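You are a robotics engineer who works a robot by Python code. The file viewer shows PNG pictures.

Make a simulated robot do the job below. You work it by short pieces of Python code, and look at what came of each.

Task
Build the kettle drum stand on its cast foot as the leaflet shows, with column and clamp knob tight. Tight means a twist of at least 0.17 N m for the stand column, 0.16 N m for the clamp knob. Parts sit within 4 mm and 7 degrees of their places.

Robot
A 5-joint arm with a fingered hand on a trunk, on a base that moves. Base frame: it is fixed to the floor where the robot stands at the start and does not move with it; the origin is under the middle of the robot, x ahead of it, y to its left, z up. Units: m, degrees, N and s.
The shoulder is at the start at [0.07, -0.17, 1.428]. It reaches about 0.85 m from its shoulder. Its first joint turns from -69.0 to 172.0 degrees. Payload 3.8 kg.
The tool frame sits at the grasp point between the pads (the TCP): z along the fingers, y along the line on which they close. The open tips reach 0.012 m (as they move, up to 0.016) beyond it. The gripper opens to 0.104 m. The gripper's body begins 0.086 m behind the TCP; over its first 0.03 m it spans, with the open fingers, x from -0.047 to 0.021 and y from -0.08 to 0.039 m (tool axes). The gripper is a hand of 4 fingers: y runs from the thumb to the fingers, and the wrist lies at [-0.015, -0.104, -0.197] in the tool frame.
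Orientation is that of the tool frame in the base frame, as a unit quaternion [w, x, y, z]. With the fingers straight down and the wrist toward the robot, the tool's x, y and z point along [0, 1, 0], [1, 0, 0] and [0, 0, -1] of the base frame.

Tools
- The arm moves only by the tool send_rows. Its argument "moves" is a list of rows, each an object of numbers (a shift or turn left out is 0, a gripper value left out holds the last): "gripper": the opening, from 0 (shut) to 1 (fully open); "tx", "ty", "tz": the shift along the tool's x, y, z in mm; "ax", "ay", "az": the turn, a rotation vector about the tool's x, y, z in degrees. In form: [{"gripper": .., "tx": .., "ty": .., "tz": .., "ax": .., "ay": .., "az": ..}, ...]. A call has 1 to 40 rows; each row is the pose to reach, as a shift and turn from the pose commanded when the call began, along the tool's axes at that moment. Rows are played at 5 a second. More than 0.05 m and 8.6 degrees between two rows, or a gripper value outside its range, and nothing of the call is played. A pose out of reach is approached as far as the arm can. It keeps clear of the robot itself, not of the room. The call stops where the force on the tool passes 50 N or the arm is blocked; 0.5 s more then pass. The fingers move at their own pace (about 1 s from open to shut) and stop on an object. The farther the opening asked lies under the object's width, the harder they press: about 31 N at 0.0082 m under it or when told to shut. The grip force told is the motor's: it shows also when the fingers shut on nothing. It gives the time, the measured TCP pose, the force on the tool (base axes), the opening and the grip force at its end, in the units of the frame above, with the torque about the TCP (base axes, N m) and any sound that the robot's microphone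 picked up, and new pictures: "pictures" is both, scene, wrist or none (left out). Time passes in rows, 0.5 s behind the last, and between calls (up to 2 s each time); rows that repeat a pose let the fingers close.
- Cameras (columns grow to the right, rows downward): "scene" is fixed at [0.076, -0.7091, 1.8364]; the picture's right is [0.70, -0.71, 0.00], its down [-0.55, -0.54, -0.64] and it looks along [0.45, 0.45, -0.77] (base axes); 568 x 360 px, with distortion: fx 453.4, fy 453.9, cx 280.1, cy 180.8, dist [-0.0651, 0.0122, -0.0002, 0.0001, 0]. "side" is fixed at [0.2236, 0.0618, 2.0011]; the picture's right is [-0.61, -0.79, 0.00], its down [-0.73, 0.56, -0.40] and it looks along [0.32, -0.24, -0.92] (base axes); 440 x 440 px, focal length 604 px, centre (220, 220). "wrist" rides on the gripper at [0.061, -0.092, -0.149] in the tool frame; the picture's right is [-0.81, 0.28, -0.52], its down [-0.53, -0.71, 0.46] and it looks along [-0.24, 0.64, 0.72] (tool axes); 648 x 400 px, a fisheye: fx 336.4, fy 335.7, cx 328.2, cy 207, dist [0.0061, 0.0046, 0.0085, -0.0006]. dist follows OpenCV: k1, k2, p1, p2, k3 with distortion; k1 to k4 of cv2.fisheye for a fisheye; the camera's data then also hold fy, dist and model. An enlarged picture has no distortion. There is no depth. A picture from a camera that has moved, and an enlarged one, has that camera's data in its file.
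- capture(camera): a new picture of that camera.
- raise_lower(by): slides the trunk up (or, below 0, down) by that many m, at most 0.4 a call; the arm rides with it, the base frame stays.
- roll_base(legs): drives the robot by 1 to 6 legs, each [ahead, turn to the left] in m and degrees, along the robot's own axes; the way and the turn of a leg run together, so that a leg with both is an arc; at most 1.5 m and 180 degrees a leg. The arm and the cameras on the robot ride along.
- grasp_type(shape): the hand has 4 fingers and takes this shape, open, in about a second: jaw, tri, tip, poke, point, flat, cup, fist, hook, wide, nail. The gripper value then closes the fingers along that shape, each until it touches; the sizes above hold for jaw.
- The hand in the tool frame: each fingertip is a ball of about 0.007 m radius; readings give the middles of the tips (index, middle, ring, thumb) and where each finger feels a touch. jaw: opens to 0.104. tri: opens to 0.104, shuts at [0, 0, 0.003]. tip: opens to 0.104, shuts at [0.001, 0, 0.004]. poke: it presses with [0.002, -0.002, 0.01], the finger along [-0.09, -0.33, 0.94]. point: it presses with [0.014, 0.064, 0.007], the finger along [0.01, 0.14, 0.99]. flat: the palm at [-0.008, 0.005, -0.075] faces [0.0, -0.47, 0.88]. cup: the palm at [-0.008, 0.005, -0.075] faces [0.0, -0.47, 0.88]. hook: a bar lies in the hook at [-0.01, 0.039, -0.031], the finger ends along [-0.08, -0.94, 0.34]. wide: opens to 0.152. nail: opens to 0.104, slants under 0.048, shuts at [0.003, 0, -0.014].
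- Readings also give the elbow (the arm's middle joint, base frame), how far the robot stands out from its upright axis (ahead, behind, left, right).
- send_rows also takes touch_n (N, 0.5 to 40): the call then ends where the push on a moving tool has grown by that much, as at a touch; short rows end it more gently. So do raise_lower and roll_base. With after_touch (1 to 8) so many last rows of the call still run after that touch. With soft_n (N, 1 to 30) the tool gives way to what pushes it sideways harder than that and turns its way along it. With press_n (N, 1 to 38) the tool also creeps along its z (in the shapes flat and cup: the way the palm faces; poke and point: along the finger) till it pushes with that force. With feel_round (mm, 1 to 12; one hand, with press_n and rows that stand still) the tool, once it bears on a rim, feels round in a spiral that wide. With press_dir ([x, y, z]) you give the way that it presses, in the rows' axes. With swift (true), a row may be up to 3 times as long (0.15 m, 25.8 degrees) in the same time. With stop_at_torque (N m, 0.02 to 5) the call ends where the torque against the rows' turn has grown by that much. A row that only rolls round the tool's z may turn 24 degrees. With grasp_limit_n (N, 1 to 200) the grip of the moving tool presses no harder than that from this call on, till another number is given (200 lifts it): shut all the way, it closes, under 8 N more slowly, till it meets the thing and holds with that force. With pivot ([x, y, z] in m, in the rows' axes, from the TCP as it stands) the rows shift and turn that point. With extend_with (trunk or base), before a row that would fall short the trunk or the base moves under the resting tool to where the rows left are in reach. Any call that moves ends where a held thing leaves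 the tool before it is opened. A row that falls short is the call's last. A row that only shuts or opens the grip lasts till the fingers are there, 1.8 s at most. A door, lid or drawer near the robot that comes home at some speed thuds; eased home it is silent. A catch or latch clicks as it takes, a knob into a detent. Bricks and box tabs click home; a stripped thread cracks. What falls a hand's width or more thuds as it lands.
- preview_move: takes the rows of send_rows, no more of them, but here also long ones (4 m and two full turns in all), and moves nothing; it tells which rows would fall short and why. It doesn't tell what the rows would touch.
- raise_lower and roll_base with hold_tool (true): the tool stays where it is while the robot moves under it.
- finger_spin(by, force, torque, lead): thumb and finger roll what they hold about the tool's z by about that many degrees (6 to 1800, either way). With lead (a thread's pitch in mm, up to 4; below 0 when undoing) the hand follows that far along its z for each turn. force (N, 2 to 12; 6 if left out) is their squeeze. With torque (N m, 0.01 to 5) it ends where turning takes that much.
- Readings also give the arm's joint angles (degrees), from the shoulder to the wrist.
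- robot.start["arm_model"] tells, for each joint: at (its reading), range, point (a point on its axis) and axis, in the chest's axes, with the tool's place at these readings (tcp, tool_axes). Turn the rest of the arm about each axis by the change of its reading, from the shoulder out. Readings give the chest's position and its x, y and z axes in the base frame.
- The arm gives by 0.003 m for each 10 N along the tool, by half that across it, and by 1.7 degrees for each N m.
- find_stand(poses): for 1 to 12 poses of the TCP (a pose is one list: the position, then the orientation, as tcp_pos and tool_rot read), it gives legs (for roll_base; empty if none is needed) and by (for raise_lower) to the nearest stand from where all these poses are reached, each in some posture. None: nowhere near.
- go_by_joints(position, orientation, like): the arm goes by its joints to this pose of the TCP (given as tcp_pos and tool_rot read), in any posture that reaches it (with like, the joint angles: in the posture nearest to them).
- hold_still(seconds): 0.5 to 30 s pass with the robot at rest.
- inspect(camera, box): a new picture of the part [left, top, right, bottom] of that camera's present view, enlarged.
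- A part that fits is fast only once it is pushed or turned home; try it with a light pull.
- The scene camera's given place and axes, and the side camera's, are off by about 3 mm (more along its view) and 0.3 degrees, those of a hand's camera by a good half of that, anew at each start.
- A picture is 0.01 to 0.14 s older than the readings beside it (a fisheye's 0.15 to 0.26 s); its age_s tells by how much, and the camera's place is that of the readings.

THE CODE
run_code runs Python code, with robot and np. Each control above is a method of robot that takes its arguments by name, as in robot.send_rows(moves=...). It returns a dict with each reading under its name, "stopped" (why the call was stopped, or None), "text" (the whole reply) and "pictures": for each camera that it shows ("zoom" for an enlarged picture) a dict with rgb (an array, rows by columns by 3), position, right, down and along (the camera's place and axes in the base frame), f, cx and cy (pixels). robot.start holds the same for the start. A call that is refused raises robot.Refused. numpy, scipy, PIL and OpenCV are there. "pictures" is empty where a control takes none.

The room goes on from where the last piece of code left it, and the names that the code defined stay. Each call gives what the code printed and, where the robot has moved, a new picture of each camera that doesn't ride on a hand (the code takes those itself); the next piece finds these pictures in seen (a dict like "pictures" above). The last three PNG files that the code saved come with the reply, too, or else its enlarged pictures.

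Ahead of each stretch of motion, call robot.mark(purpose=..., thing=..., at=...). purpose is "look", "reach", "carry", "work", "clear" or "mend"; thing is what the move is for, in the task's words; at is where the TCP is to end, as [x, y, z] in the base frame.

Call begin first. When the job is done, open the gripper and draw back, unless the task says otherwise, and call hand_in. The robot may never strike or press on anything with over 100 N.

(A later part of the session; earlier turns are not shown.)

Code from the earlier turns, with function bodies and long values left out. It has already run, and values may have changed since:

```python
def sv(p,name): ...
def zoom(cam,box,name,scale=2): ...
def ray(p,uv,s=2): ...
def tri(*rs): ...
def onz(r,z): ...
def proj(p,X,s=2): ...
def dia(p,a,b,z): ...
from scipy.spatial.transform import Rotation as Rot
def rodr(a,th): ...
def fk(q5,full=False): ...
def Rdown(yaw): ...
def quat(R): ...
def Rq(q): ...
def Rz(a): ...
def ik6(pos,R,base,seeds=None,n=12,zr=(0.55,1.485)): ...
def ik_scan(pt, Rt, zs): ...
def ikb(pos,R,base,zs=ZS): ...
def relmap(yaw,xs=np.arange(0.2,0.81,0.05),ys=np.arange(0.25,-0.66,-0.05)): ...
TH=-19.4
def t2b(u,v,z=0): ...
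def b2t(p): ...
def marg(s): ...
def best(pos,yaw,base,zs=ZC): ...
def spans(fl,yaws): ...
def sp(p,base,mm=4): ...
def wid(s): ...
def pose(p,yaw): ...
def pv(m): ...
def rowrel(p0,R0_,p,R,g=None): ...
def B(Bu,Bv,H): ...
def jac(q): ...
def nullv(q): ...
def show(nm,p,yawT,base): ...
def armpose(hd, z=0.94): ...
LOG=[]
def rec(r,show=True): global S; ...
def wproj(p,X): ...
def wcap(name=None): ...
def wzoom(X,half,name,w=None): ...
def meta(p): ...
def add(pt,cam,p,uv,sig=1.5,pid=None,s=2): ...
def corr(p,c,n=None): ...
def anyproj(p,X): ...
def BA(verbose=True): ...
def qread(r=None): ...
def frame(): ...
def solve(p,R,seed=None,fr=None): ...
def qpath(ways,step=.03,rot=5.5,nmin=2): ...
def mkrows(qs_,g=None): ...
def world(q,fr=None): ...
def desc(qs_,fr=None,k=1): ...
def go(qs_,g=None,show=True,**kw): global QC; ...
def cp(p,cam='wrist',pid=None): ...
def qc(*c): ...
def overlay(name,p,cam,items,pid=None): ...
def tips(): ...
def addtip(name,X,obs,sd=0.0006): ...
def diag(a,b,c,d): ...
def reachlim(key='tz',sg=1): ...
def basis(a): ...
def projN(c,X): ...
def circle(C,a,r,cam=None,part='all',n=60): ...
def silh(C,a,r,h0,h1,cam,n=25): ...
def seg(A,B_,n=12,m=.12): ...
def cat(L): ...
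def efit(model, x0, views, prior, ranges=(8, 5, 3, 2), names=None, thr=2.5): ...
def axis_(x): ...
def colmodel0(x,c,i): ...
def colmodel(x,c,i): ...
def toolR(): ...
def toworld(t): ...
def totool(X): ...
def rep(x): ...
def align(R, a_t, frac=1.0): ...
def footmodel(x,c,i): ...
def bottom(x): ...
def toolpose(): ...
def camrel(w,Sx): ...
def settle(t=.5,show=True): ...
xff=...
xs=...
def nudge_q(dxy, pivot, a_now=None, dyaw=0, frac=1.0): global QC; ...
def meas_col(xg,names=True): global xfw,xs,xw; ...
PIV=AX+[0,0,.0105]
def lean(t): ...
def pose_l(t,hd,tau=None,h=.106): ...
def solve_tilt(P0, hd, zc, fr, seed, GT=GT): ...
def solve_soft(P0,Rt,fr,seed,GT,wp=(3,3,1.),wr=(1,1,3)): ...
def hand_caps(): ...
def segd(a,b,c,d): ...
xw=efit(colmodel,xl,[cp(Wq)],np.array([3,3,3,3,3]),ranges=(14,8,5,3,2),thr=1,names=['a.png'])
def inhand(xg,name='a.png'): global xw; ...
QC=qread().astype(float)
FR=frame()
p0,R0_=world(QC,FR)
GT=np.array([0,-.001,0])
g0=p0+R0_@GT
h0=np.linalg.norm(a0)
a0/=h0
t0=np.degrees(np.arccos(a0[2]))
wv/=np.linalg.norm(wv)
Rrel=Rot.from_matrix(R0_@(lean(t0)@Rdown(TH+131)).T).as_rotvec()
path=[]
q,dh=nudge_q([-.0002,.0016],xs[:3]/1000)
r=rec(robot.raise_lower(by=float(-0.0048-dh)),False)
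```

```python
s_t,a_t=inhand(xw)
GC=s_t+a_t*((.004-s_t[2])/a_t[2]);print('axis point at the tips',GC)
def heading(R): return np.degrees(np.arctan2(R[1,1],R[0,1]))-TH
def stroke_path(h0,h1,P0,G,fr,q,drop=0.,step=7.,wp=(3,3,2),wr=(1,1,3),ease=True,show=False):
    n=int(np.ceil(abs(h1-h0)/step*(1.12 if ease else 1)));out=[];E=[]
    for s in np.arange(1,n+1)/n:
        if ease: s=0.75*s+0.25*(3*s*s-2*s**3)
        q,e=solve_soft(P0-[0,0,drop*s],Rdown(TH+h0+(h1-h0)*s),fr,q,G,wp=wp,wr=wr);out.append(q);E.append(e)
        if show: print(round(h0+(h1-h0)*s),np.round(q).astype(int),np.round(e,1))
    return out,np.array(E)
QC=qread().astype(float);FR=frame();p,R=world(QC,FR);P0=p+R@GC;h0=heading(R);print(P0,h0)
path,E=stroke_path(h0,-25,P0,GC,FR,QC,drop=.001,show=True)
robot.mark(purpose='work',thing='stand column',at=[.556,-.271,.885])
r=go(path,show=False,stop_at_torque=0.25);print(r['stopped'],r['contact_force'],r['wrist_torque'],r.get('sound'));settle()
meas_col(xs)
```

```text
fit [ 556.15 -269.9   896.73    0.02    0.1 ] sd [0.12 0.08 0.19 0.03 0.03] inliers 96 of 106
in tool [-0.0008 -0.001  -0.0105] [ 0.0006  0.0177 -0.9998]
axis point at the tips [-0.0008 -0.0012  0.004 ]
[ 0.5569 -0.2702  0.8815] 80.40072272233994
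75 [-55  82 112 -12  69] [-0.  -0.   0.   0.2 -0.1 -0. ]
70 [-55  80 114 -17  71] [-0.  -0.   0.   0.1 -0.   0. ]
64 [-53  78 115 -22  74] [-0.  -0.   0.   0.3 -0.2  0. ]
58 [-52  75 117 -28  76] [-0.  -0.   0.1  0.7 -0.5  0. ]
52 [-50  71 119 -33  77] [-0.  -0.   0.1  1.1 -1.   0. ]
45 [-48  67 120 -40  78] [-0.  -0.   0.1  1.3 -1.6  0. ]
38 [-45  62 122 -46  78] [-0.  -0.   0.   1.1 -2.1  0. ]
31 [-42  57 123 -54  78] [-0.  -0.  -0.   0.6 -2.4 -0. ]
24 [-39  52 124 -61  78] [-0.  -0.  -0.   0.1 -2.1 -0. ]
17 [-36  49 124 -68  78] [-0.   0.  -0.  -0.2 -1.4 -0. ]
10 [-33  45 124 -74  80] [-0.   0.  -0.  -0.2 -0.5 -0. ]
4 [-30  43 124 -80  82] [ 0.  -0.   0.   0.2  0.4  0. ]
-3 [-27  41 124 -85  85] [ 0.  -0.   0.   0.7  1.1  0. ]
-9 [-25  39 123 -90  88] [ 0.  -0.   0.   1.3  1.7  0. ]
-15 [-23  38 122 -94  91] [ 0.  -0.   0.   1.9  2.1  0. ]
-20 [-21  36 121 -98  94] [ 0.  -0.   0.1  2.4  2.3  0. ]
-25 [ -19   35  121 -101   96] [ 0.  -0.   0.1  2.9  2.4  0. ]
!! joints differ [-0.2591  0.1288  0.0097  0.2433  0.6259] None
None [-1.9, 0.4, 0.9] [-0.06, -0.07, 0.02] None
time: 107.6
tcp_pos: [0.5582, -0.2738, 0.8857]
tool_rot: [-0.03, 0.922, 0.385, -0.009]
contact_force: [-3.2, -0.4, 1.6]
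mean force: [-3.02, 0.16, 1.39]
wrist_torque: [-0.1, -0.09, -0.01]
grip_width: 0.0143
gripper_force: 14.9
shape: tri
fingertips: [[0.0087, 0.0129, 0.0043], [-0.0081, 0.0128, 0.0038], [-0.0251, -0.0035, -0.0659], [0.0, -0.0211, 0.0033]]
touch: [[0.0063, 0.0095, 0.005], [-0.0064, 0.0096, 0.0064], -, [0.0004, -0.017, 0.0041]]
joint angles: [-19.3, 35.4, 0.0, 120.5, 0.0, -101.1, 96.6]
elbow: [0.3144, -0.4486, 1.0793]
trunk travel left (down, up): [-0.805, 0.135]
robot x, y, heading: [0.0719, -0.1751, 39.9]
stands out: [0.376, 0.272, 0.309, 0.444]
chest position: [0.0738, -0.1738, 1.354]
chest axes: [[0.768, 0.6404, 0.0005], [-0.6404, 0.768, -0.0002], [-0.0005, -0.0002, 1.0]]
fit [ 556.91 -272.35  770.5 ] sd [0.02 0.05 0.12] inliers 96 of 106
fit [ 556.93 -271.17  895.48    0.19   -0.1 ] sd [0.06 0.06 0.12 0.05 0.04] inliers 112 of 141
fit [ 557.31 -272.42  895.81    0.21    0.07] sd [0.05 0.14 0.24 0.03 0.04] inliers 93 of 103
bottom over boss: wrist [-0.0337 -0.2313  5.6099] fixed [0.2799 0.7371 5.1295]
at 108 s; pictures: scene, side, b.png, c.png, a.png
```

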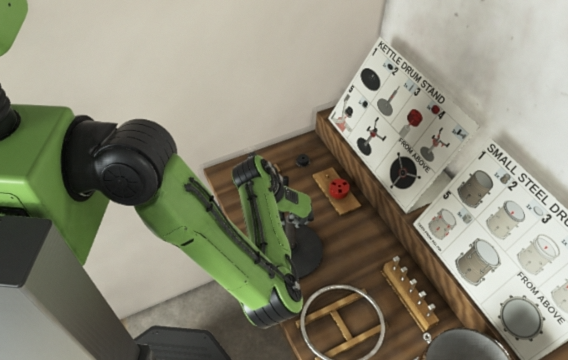

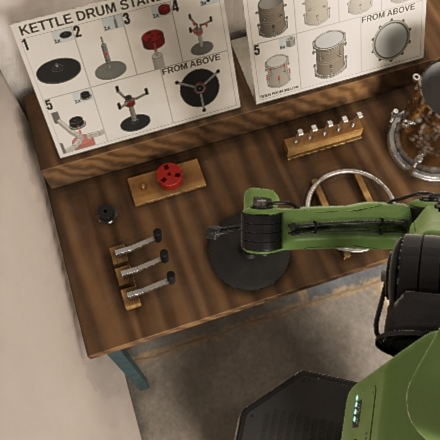

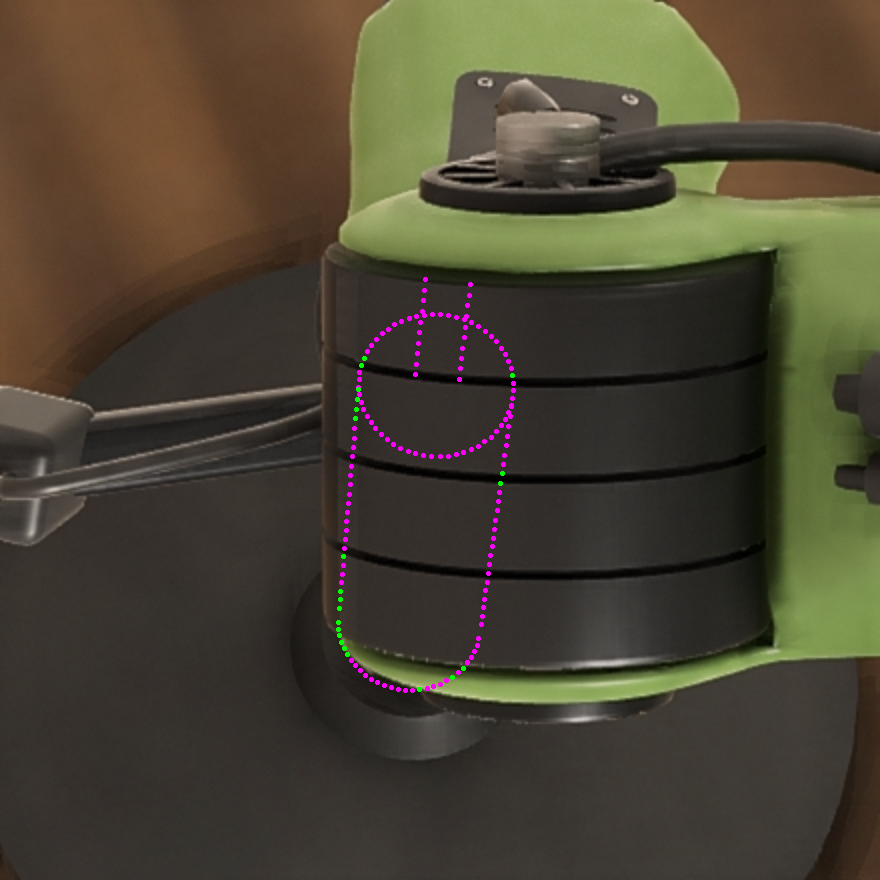

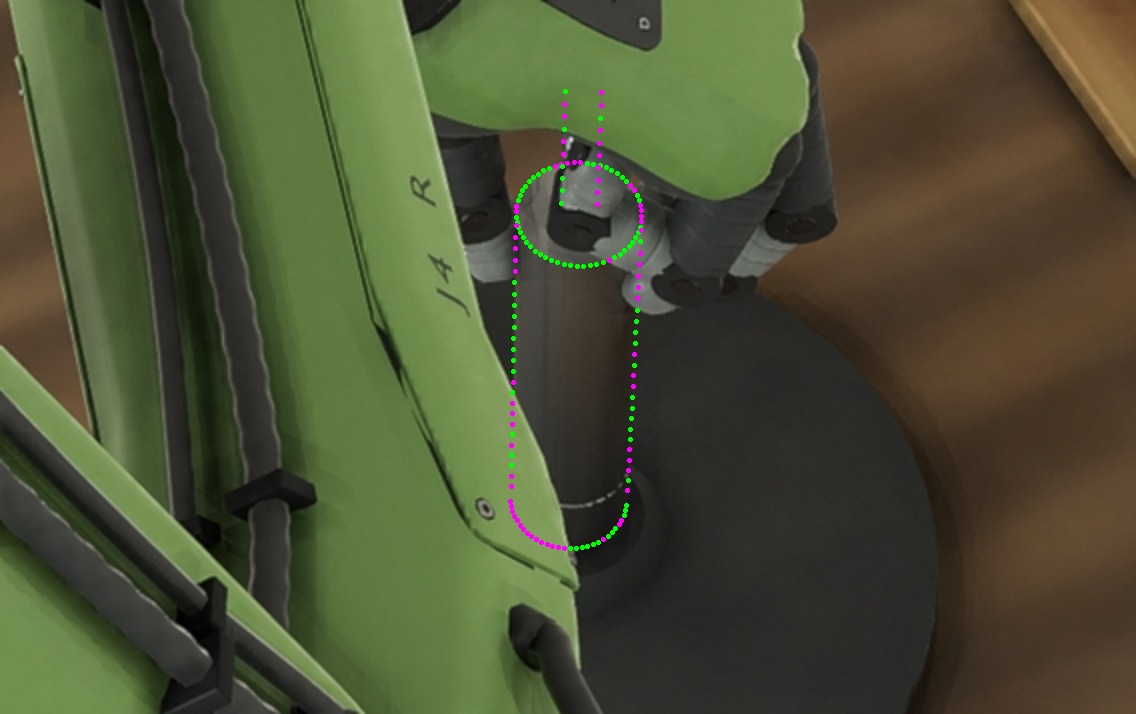

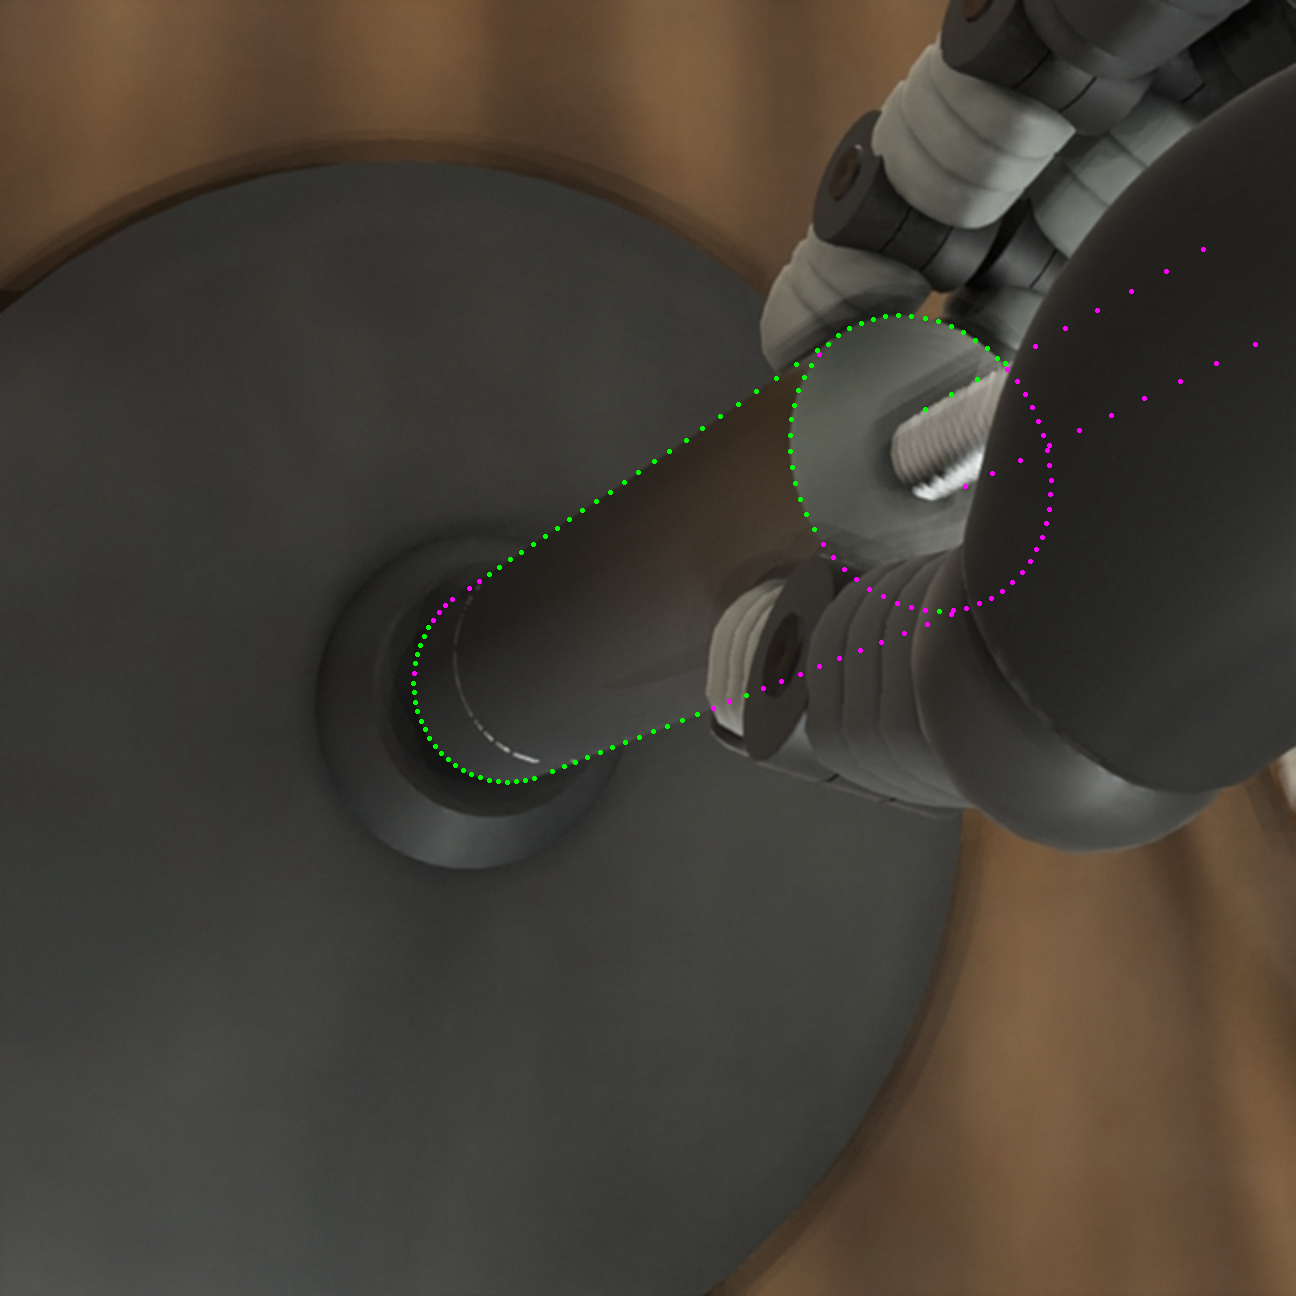

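```python
GC=np.array([.0001,-.0013,.004]);P0=np.array([.5561,-.2698,.8815])
def model_h(): return heading(world(QC,FR)[1])
def back(h1,P0,G,gopen,limit):
    global QC
    path,E=stroke_path(model_h(),h1,P0,G,FR,QC,step=7.4)
    rows=[{'gripper':gopen}]+[dict(w,gripper=gopen) for w in mkrows(path)]
    assert pv(rows).startswith('every'),pv(rows)
    rows.append(dict(rows[-1],gripper=0.0))
    r=rec(robot.send_rows(moves=rows,grasp_limit_n=limit),False);QC=path[-1]
    print('back: t',r['time'],r['stopped'],'F',r['contact_force'],'grip',r['grip_width'],r['gripper_force'],'dq',np.round(qread()-QC,1));return r
def fwd(h1,P0,G,drop,tq,step=7.4):
    global QC
    path,E=stroke_path(model_h(),h1,P0,G,FR,QC,drop=drop,step=step)
    rows=mkrows(path);assert pv(rows).startswith('every'),pv(rows)
    r=rec(robot.send_rows(moves=rows,stop_at_torque=tq),False);QC=path[-1] if not r['stopped'] else qread().astype(float)
    print('fwd: t',r['time'],r['stopped'],'F',r['contact_force'],'T',r['wrist_torque'],'hd',round(heading(Rq(r['tool_rot'])),1),'grip',r['gripper_force'],[ (k,v) for k,v in r.items() if 'sound' in k or 'heard' in k]);return r
r=back(84,P0,GC,.38,15);settle(show=False);print(S['mean force'],S['wrist_torque'],S['fingertips'])
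meas_col(np.r_[xff[:2],896.2,0,0])
```

```text
back: t 114.7 None F [0.2, -0.6, 0.8] grip 0.0179 10.7 dq [ 0.2 -0.8  0.  -0.5 -0.5]
[0.16, -0.47, 0.09] [-0.01, -0.04, -0.01] [[0.0093, 0.0168, 0.0046], [-0.0086, 0.0152, 0.0027], [-0.0249, -0.0059, -0.0628], [-0.0004, -0.0199, 0.0028]]
fit [ 557.83 -271.6   771.08] sd [0.04 0.04 0.11] inliers 98 of 110
fit [ 556.12 -271.5   896.62   -0.04    0.08] sd [0.04 0.04 0.1  0.03 0.03] inliers 177 of 203
fit [ 557.79 -271.15  896.29   -0.06    0.12] sd [0.11 0.08 0.17 0.03 0.03] inliers 103 of 116
bottom over boss: wrist [0.0921 0.2076 5.5104] fixed [-0.0547  0.0208  6.2659]
at 115 s; pictures: scene, side, b.png, c.png, a.png
```

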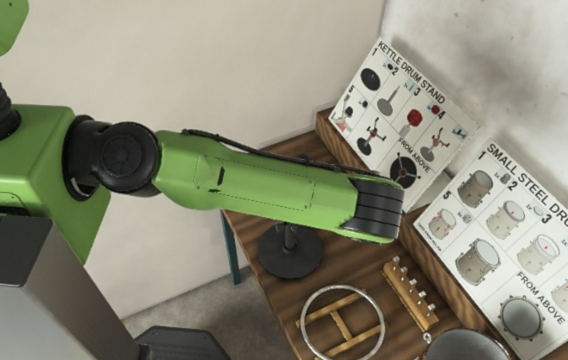

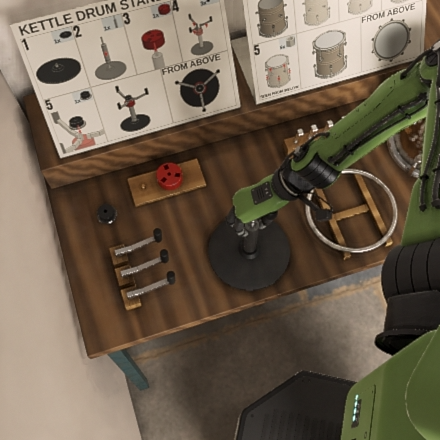

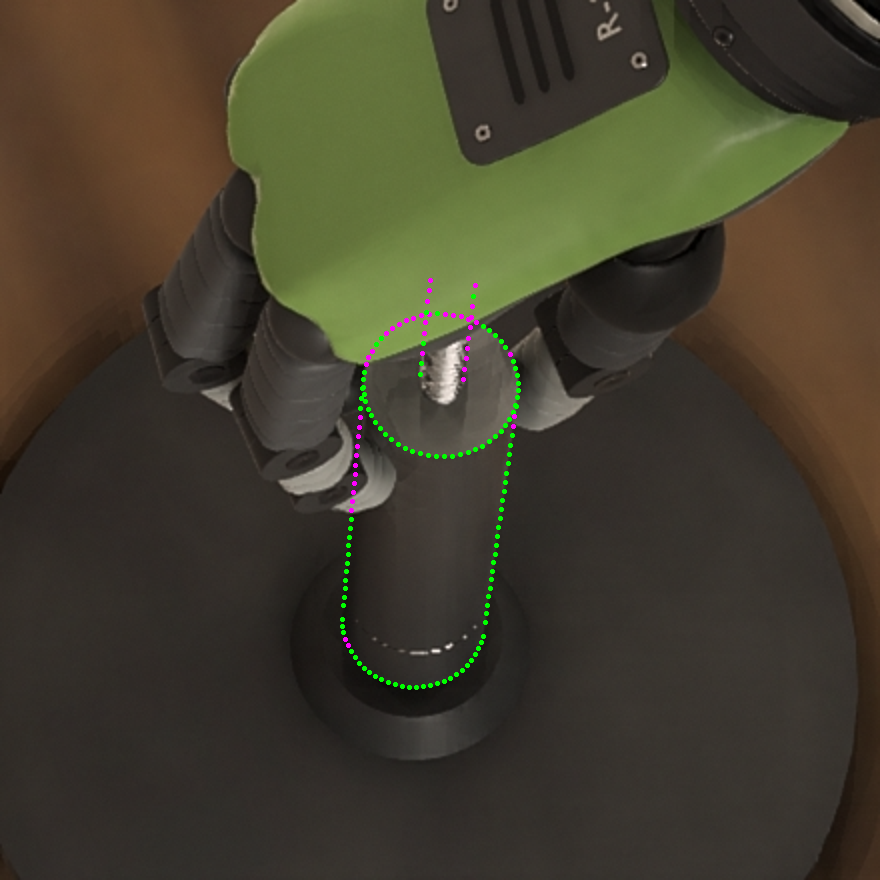

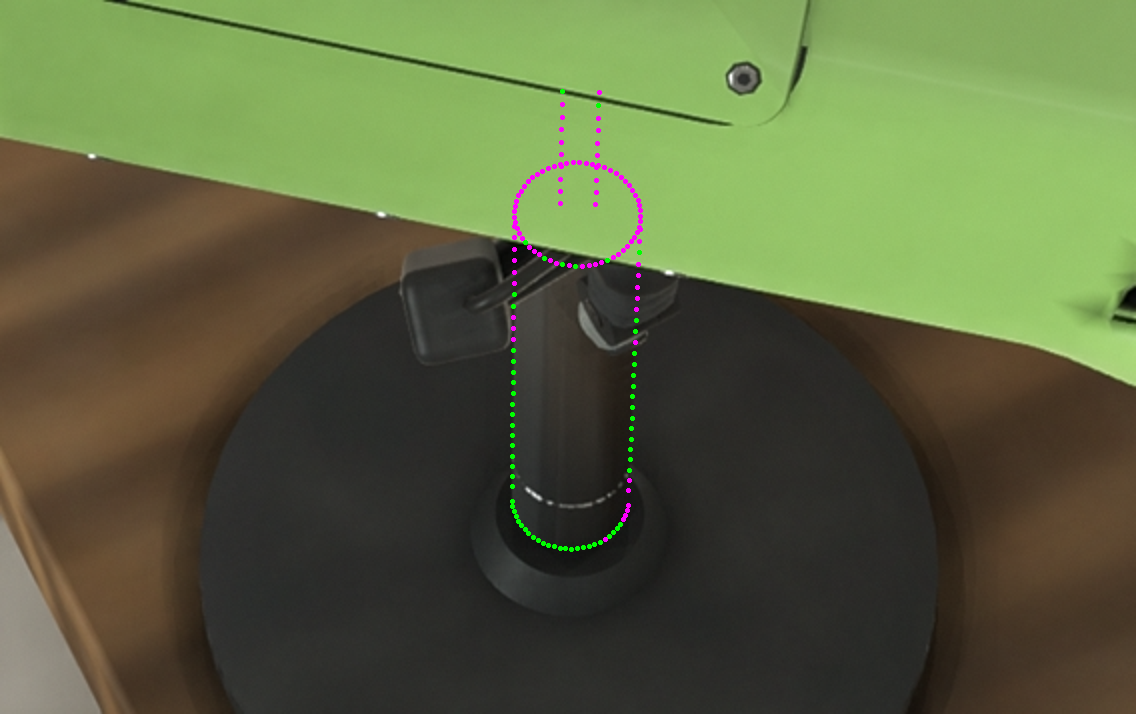

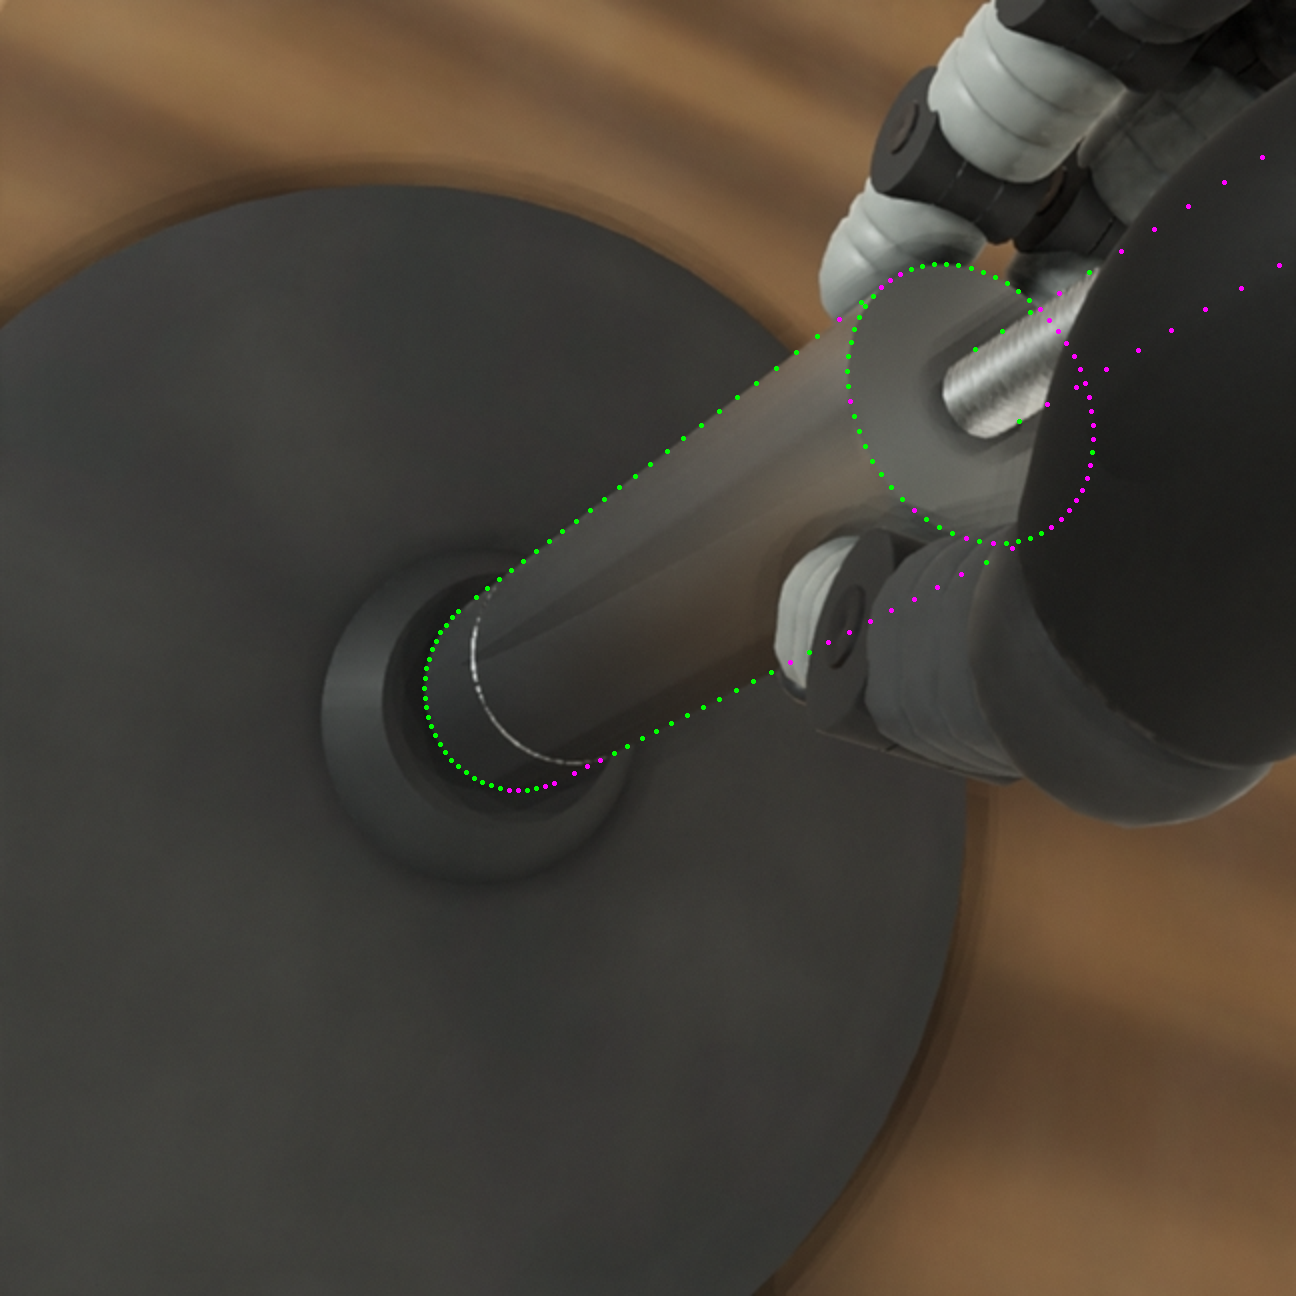

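```python
def quickh(xg):
    global xs
    Za=zoom('side',[212,190,292,270],'b.png');Zb=zoom('scene',[240,200,340,263],'d.png')
    xs=efit(colmodel,xg,[cp(Za,'side'),cp(Zb,'scene')],np.array([.3,.3,3,.2,.2]),ranges=(6,4,3,2),thr=1,names=['b.png'])
    print('gap',bottom(xs)-xff)
for k in range(4):
    r=fwd(-25,P0,GC,.0005,.15)
    if r['stopped']: break
    r=back(84,P0,GC,.38,15)
    if r['stopped']: break
quickh(np.r_[xs[:2],xs[2]-1.9,0,0])
```

```text
fwd: t 118.9 None F [-3.2, 0.0, 0.0] T [-0.1, -0.13, 0.03] hd -25.0 grip 14.9 []
back: t 125.8 None F [-1.7, -1.5, 0.6] grip 0.0184 14.7 dq [ 0.1 -0.5  0.  -0.2  0. ]
fwd: t 129.5 None F [-1.7, 4.1, 0.9] T [-0.09, -0.09, 0.01] hd -25.2 grip 14.6 []
back: t 136.2 None F [-0.1, -1.2, -1.1] grip 0.0183 14.8 dq [ 0.2 -0.7  0.2 -0.7 -0.5]
fwd: t 140.0 None F [-3.2, -0.3, -0.4] T [-0.1, -0.06, 0.02] hd -25.3 grip 14.9 []
back: t 146.2 None F [0.0, -1.5, 1.6] grip 0.0188 11.5 dq [ 0.1 -0.4  0.1 -0.7 -0.2]
fwd: t 150.0 None F [-2.7, 0.1, 0.5] T [-0.12, -0.15, 0.06] hd -25.2 grip 14.8 []
back: t 156.2 None F [-0.2, 0.1, -0.7] grip 0.0211 10.7 dq [ 0.2 -0.7  0.1 -0.4 -0.5]
fit [ 556.11 -271.54  894.99   -0.04    0.04] sd [0.04 0.04 0.1  0.03 0.03] inliers 173 of 199
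gap [-0.0661  0.0599  4.6379]
at 156 s; pictures: scene, side, d.png, b.png
```

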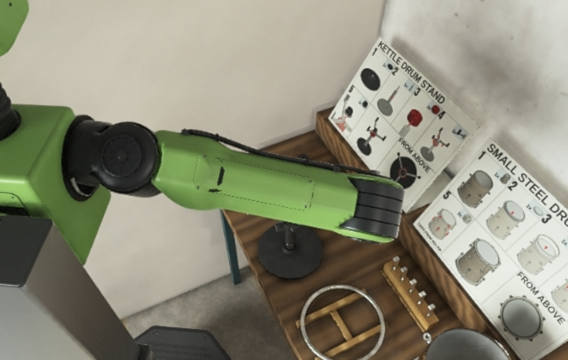

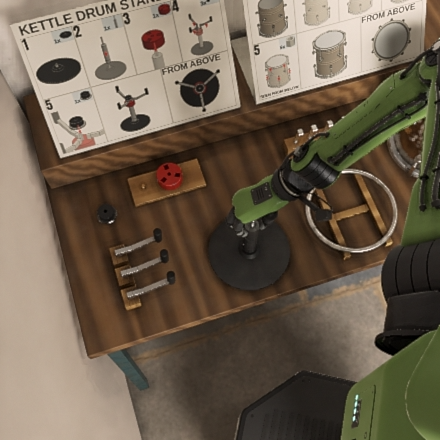

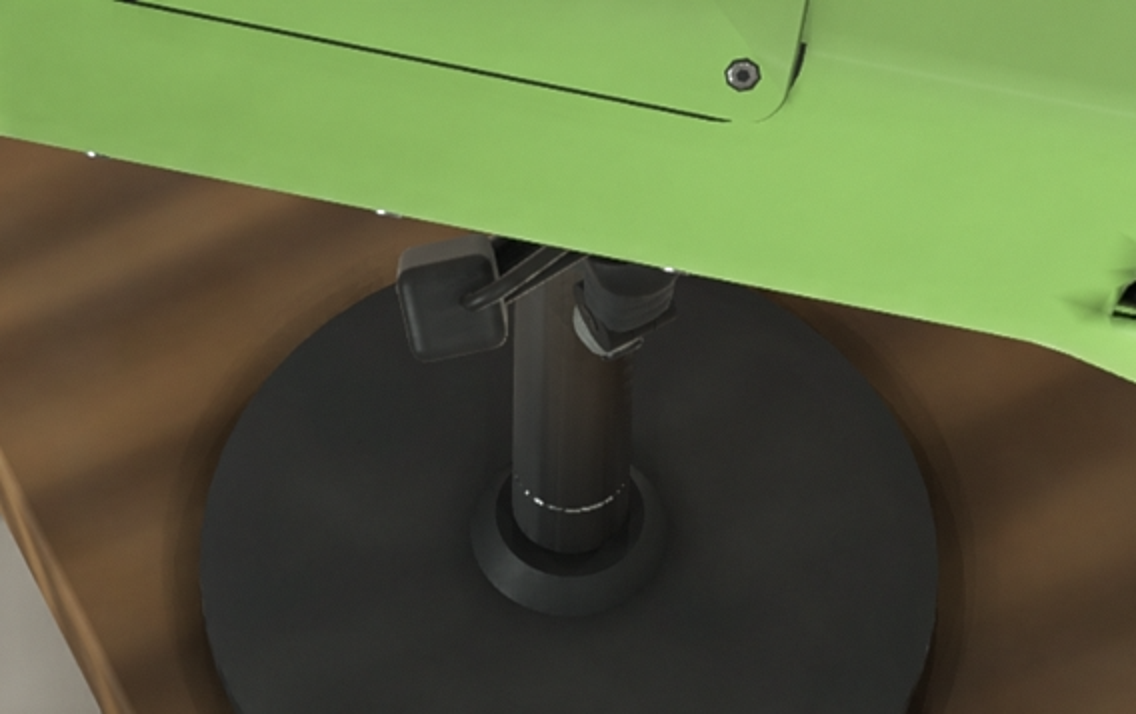

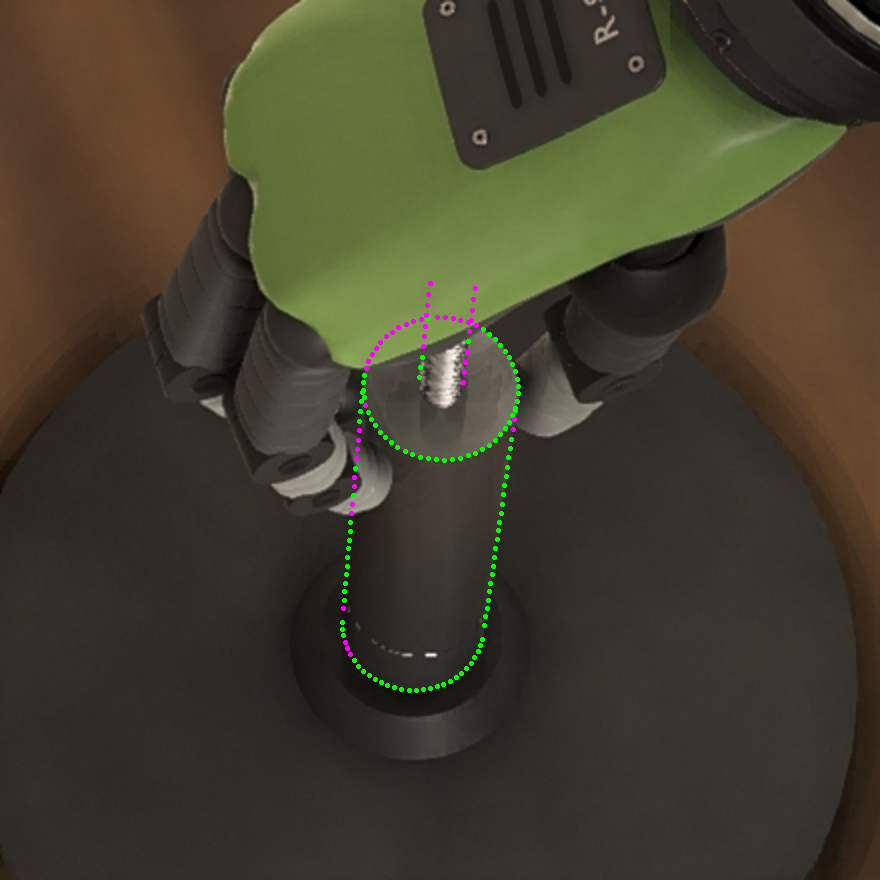

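```python
for k in range(7):
    r=fwd(-25,P0,GC,.0005,.15)
    if r['stopped']: break
    r=back(84,P0,GC,.38,15)
    if r['stopped']: break
quickh(np.r_[xs[:2],xs[2]-.41*(k+1),0,0])
```

```text
fwd: t 160.1 None F [-0.2, 2.1, 0.2] T [-0.08, -0.07, 0.05] hd -25.2 grip 14.9 []
back: t 166.4 None F [0.7, -0.6, 0.1] grip 0.0222 13.1 dq [ 0.2 -0.8  0.1 -0.4 -0.6]
fwd: t 170.2 None F [-2.6, 0.6, -0.1] T [-0.08, -0.12, 0.04] hd -25.5 grip 14.9 []
back: t 176.6 None F [-1.1, -0.5, -0.5] grip 0.0171 15.1 dq [ 0.  -0.6  0.4 -1.  -0.4]
fwd: t 180.3 None F [-2.1, 3.5, 1.5] T [-0.1, -0.1, 0.01] hd -25.1 grip 14.9 []
back: t 187.6 None F [-1.0, 0.5, 0.6] grip 0.0206 12.4 dq [ 0.1 -0.7  0.1 -0.6 -0.4]
fwd: t 191.4 None F [-3.0, 2.0, 0.0] T [-0.12, -0.04, 0.03] hd -25.1 grip 15.5 []
back: t 197.5 None F [1.3, 1.8, 0.0] grip 0.0208 11.4 dq [ 0.2 -0.6  0.1 -0.3 -0.4]
fwd: t 201.5 None F [-2.0, -0.7, 1.1] T [-0.07, -0.08, 0.03] hd -25.2 grip 10.6 []
back: t 207.6 None F [0.2, -0.6, -0.2] grip 0.0234 10.4 dq [ 0.2 -0.8  0.2 -0.6 -0.6]
fwd: t 211.4 None F [-1.4, 1.8, 0.9] T [-0.09, -0.07, 0.03] hd -25.2 grip 15.0 []
back: t 217.7 None F [0.2, -0.1, 1.5] grip 0.0205 10.0 dq [ 0.2 -0.6  0.1 -0.3 -0.4]
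fwd: t 222.3 None F [0.3, -2.1, 1.3] T [-0.11, -0.09, 0.02] hd -25.2 grip 14.4 []
back: t 227.3 None F [-0.2, 0.3, -0.4] grip 0.0383 0.0 dq [  1.5  -3.7   4.5 -12.7   8. ]
fit [ 556.14 -271.53  891.71   -0.06    0.08] sd [0.05 0.04 0.12 0.03 0.03] inliers 178 of 200
gap [ 0.0034 -0.0059  1.3544]
at 227 s; pictures: scene, side, d.png, b.png
```

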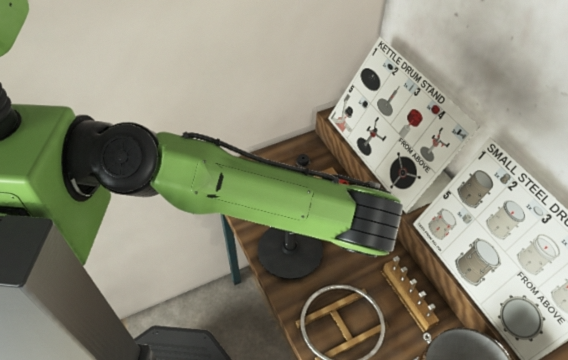

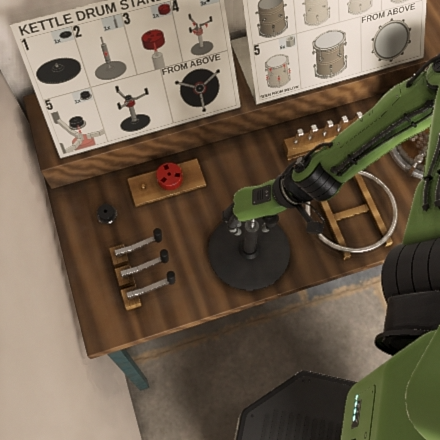

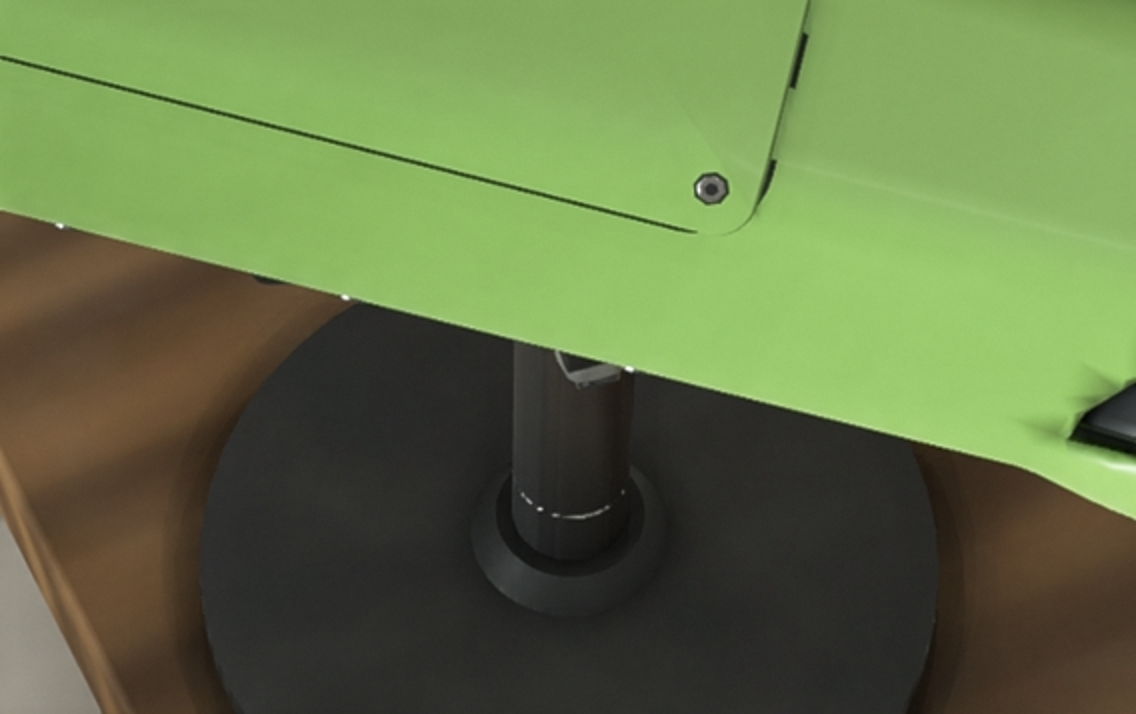

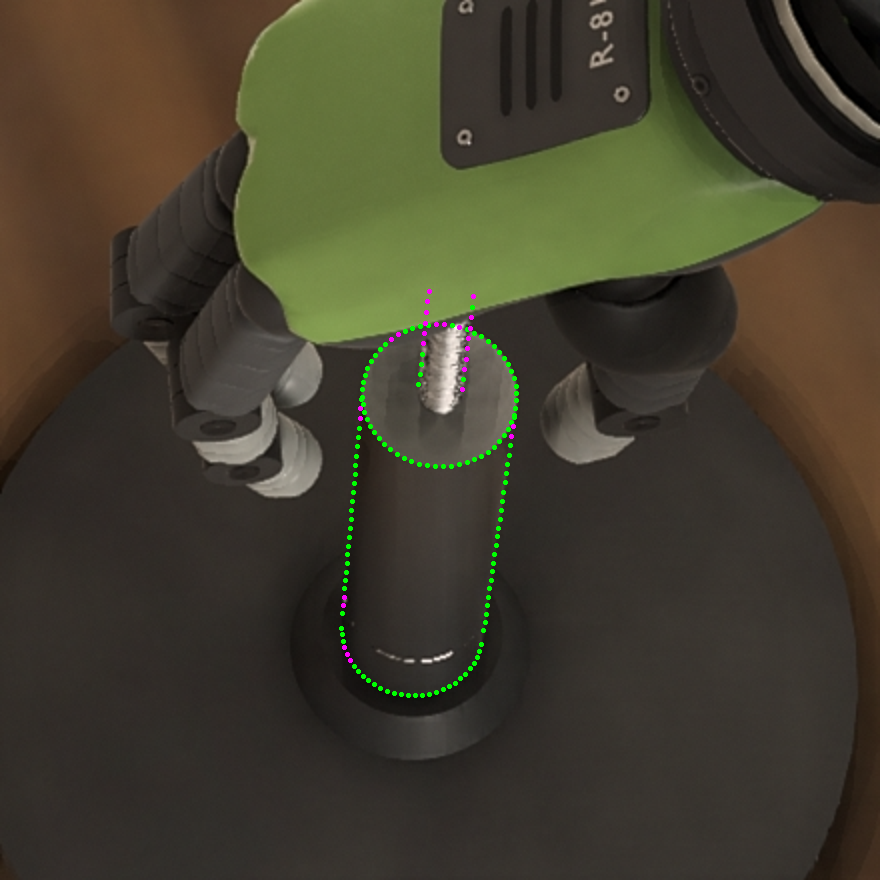

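```python
print(S['text']);print([ (l['time'],l['tcp_pos']) for l in LOG[-8:]])
```

```text
time: 227.3
tcp_pos: [0.556, -0.2697, 0.8848]
tool_rot: [0.001, 0.337, 0.942, 0.002]
contact_force: [-0.2, 0.3, -0.4]
wrist_torque: [0.01, 0.02, 0.0]
grip_width: 0.0383
gripper_force: 0.0
shape: tri
fingertips: [[0.0095, 0.0267, 0.004], [-0.0093, 0.0268, 0.0047], [-0.0246, -0.0065, -0.0549], [0.0003, -0.0273, 0.0028]]
joint angles: [-54.4, 79.5, 0.0, 113.9, 0.0, -17.3, 70.8]
elbow: [0.4256, -0.536, 1.2959]
out of reach, approached as far as the arm can: row 16 (row 16: the arm can't take that pose from this posture; short by 0.002 m and 3.0 degrees)
joints allow a turn about the tool's z of: [10.0, -10.0]
trunk travel left (down, up): [-0.806, 0.134]
robot x, y, heading: [0.0719, -0.1751, 39.9]
stands out: [0.373, 0.272, 0.309, 0.573]
chest position: [0.0745, -0.1742, 1.3533]
chest axes: [[0.768, 0.6404, 0.0002], [-0.6404, 0.768, 0.0003], [0.0, -0.0004, 1.0]]
[(191.4, [0.5579, -0.2733, 0.8853]), (197.5, [0.5564, -0.2686, 0.8842]), (201.5, [0.5594, -0.2735, 0.8842]), (207.6, [0.5565, -0.2696, 0.8851]), (211.4, [0.5576, -0.2714, 0.8848]), (217.7, [0.5566, -0.2703, 0.8857]), (222.3, [0.5584, -0.2731, 0.8839]), (227.3, [0.556, -0.2697, 0.8848])]
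at 227 s; pictures: none, as the robot has not moved
```

```python
def resync():
    global QC,FR
    QC=qread().astype(float);FR=frame()
resync();s_t,a_t=inhand(xs)
p,R=world(QC,FR);Pm=p+R@(s_t+a_t*((.004-s_t[2])/a_t[2]));print(Pm,p+R@GC,P0)
P0=np.r_[(Pm[:2]+(p+R@GC)[:2])/2,Pm[2]]
r=rec(robot.send_rows(moves=[{'gripper':0.0}],grasp_limit_n=15),False);print(r['contact_force'])
r=fwd(-25,P0,GC,.0005,.15)
if not r['stopped']:
    r=back(82,P0,GC,.38,15);print(r['text'][-200:] if 'out of reach' in r['text'] else '')
    quickh(np.r_[xs[:2],xs[2]-.4,0,0])
```

```text
fit [ 557.77 -270.51  891.9    -0.17   -0.03] sd [0.1  0.04 0.16 0.03 0.02] inliers 109 of 118
in tool [-0.0017 -0.001  -0.0055] [ 0.0008  0.0046 -1.    ]
[ 0.5567 -0.2716  0.8808] [ 0.5551 -0.2706  0.8808] [ 0.5561 -0.2698  0.8815]
[-0.3, 0.3, -0.4]
fwd: t 232.3 None F [-1.2, 3.5, 0.4] T [-0.06, -0.09, 0.05] hd -25.1 grip 14.2 []
back: t 238.5 None F [-0.7, 0.8, 0.1] grip 0.021 11.0 dq [-0.1  0.7 -0.   0.2  0.6]

fit [ 556.13 -271.56  891.39   -0.06    0.09] sd [0.04 0.04 0.1  0.03 0.03] inliers 189 of 215
gap [-0.0104 -0.0605  1.0323]
at 239 s; pictures: scene, side, a.png, d.png, b.png
```

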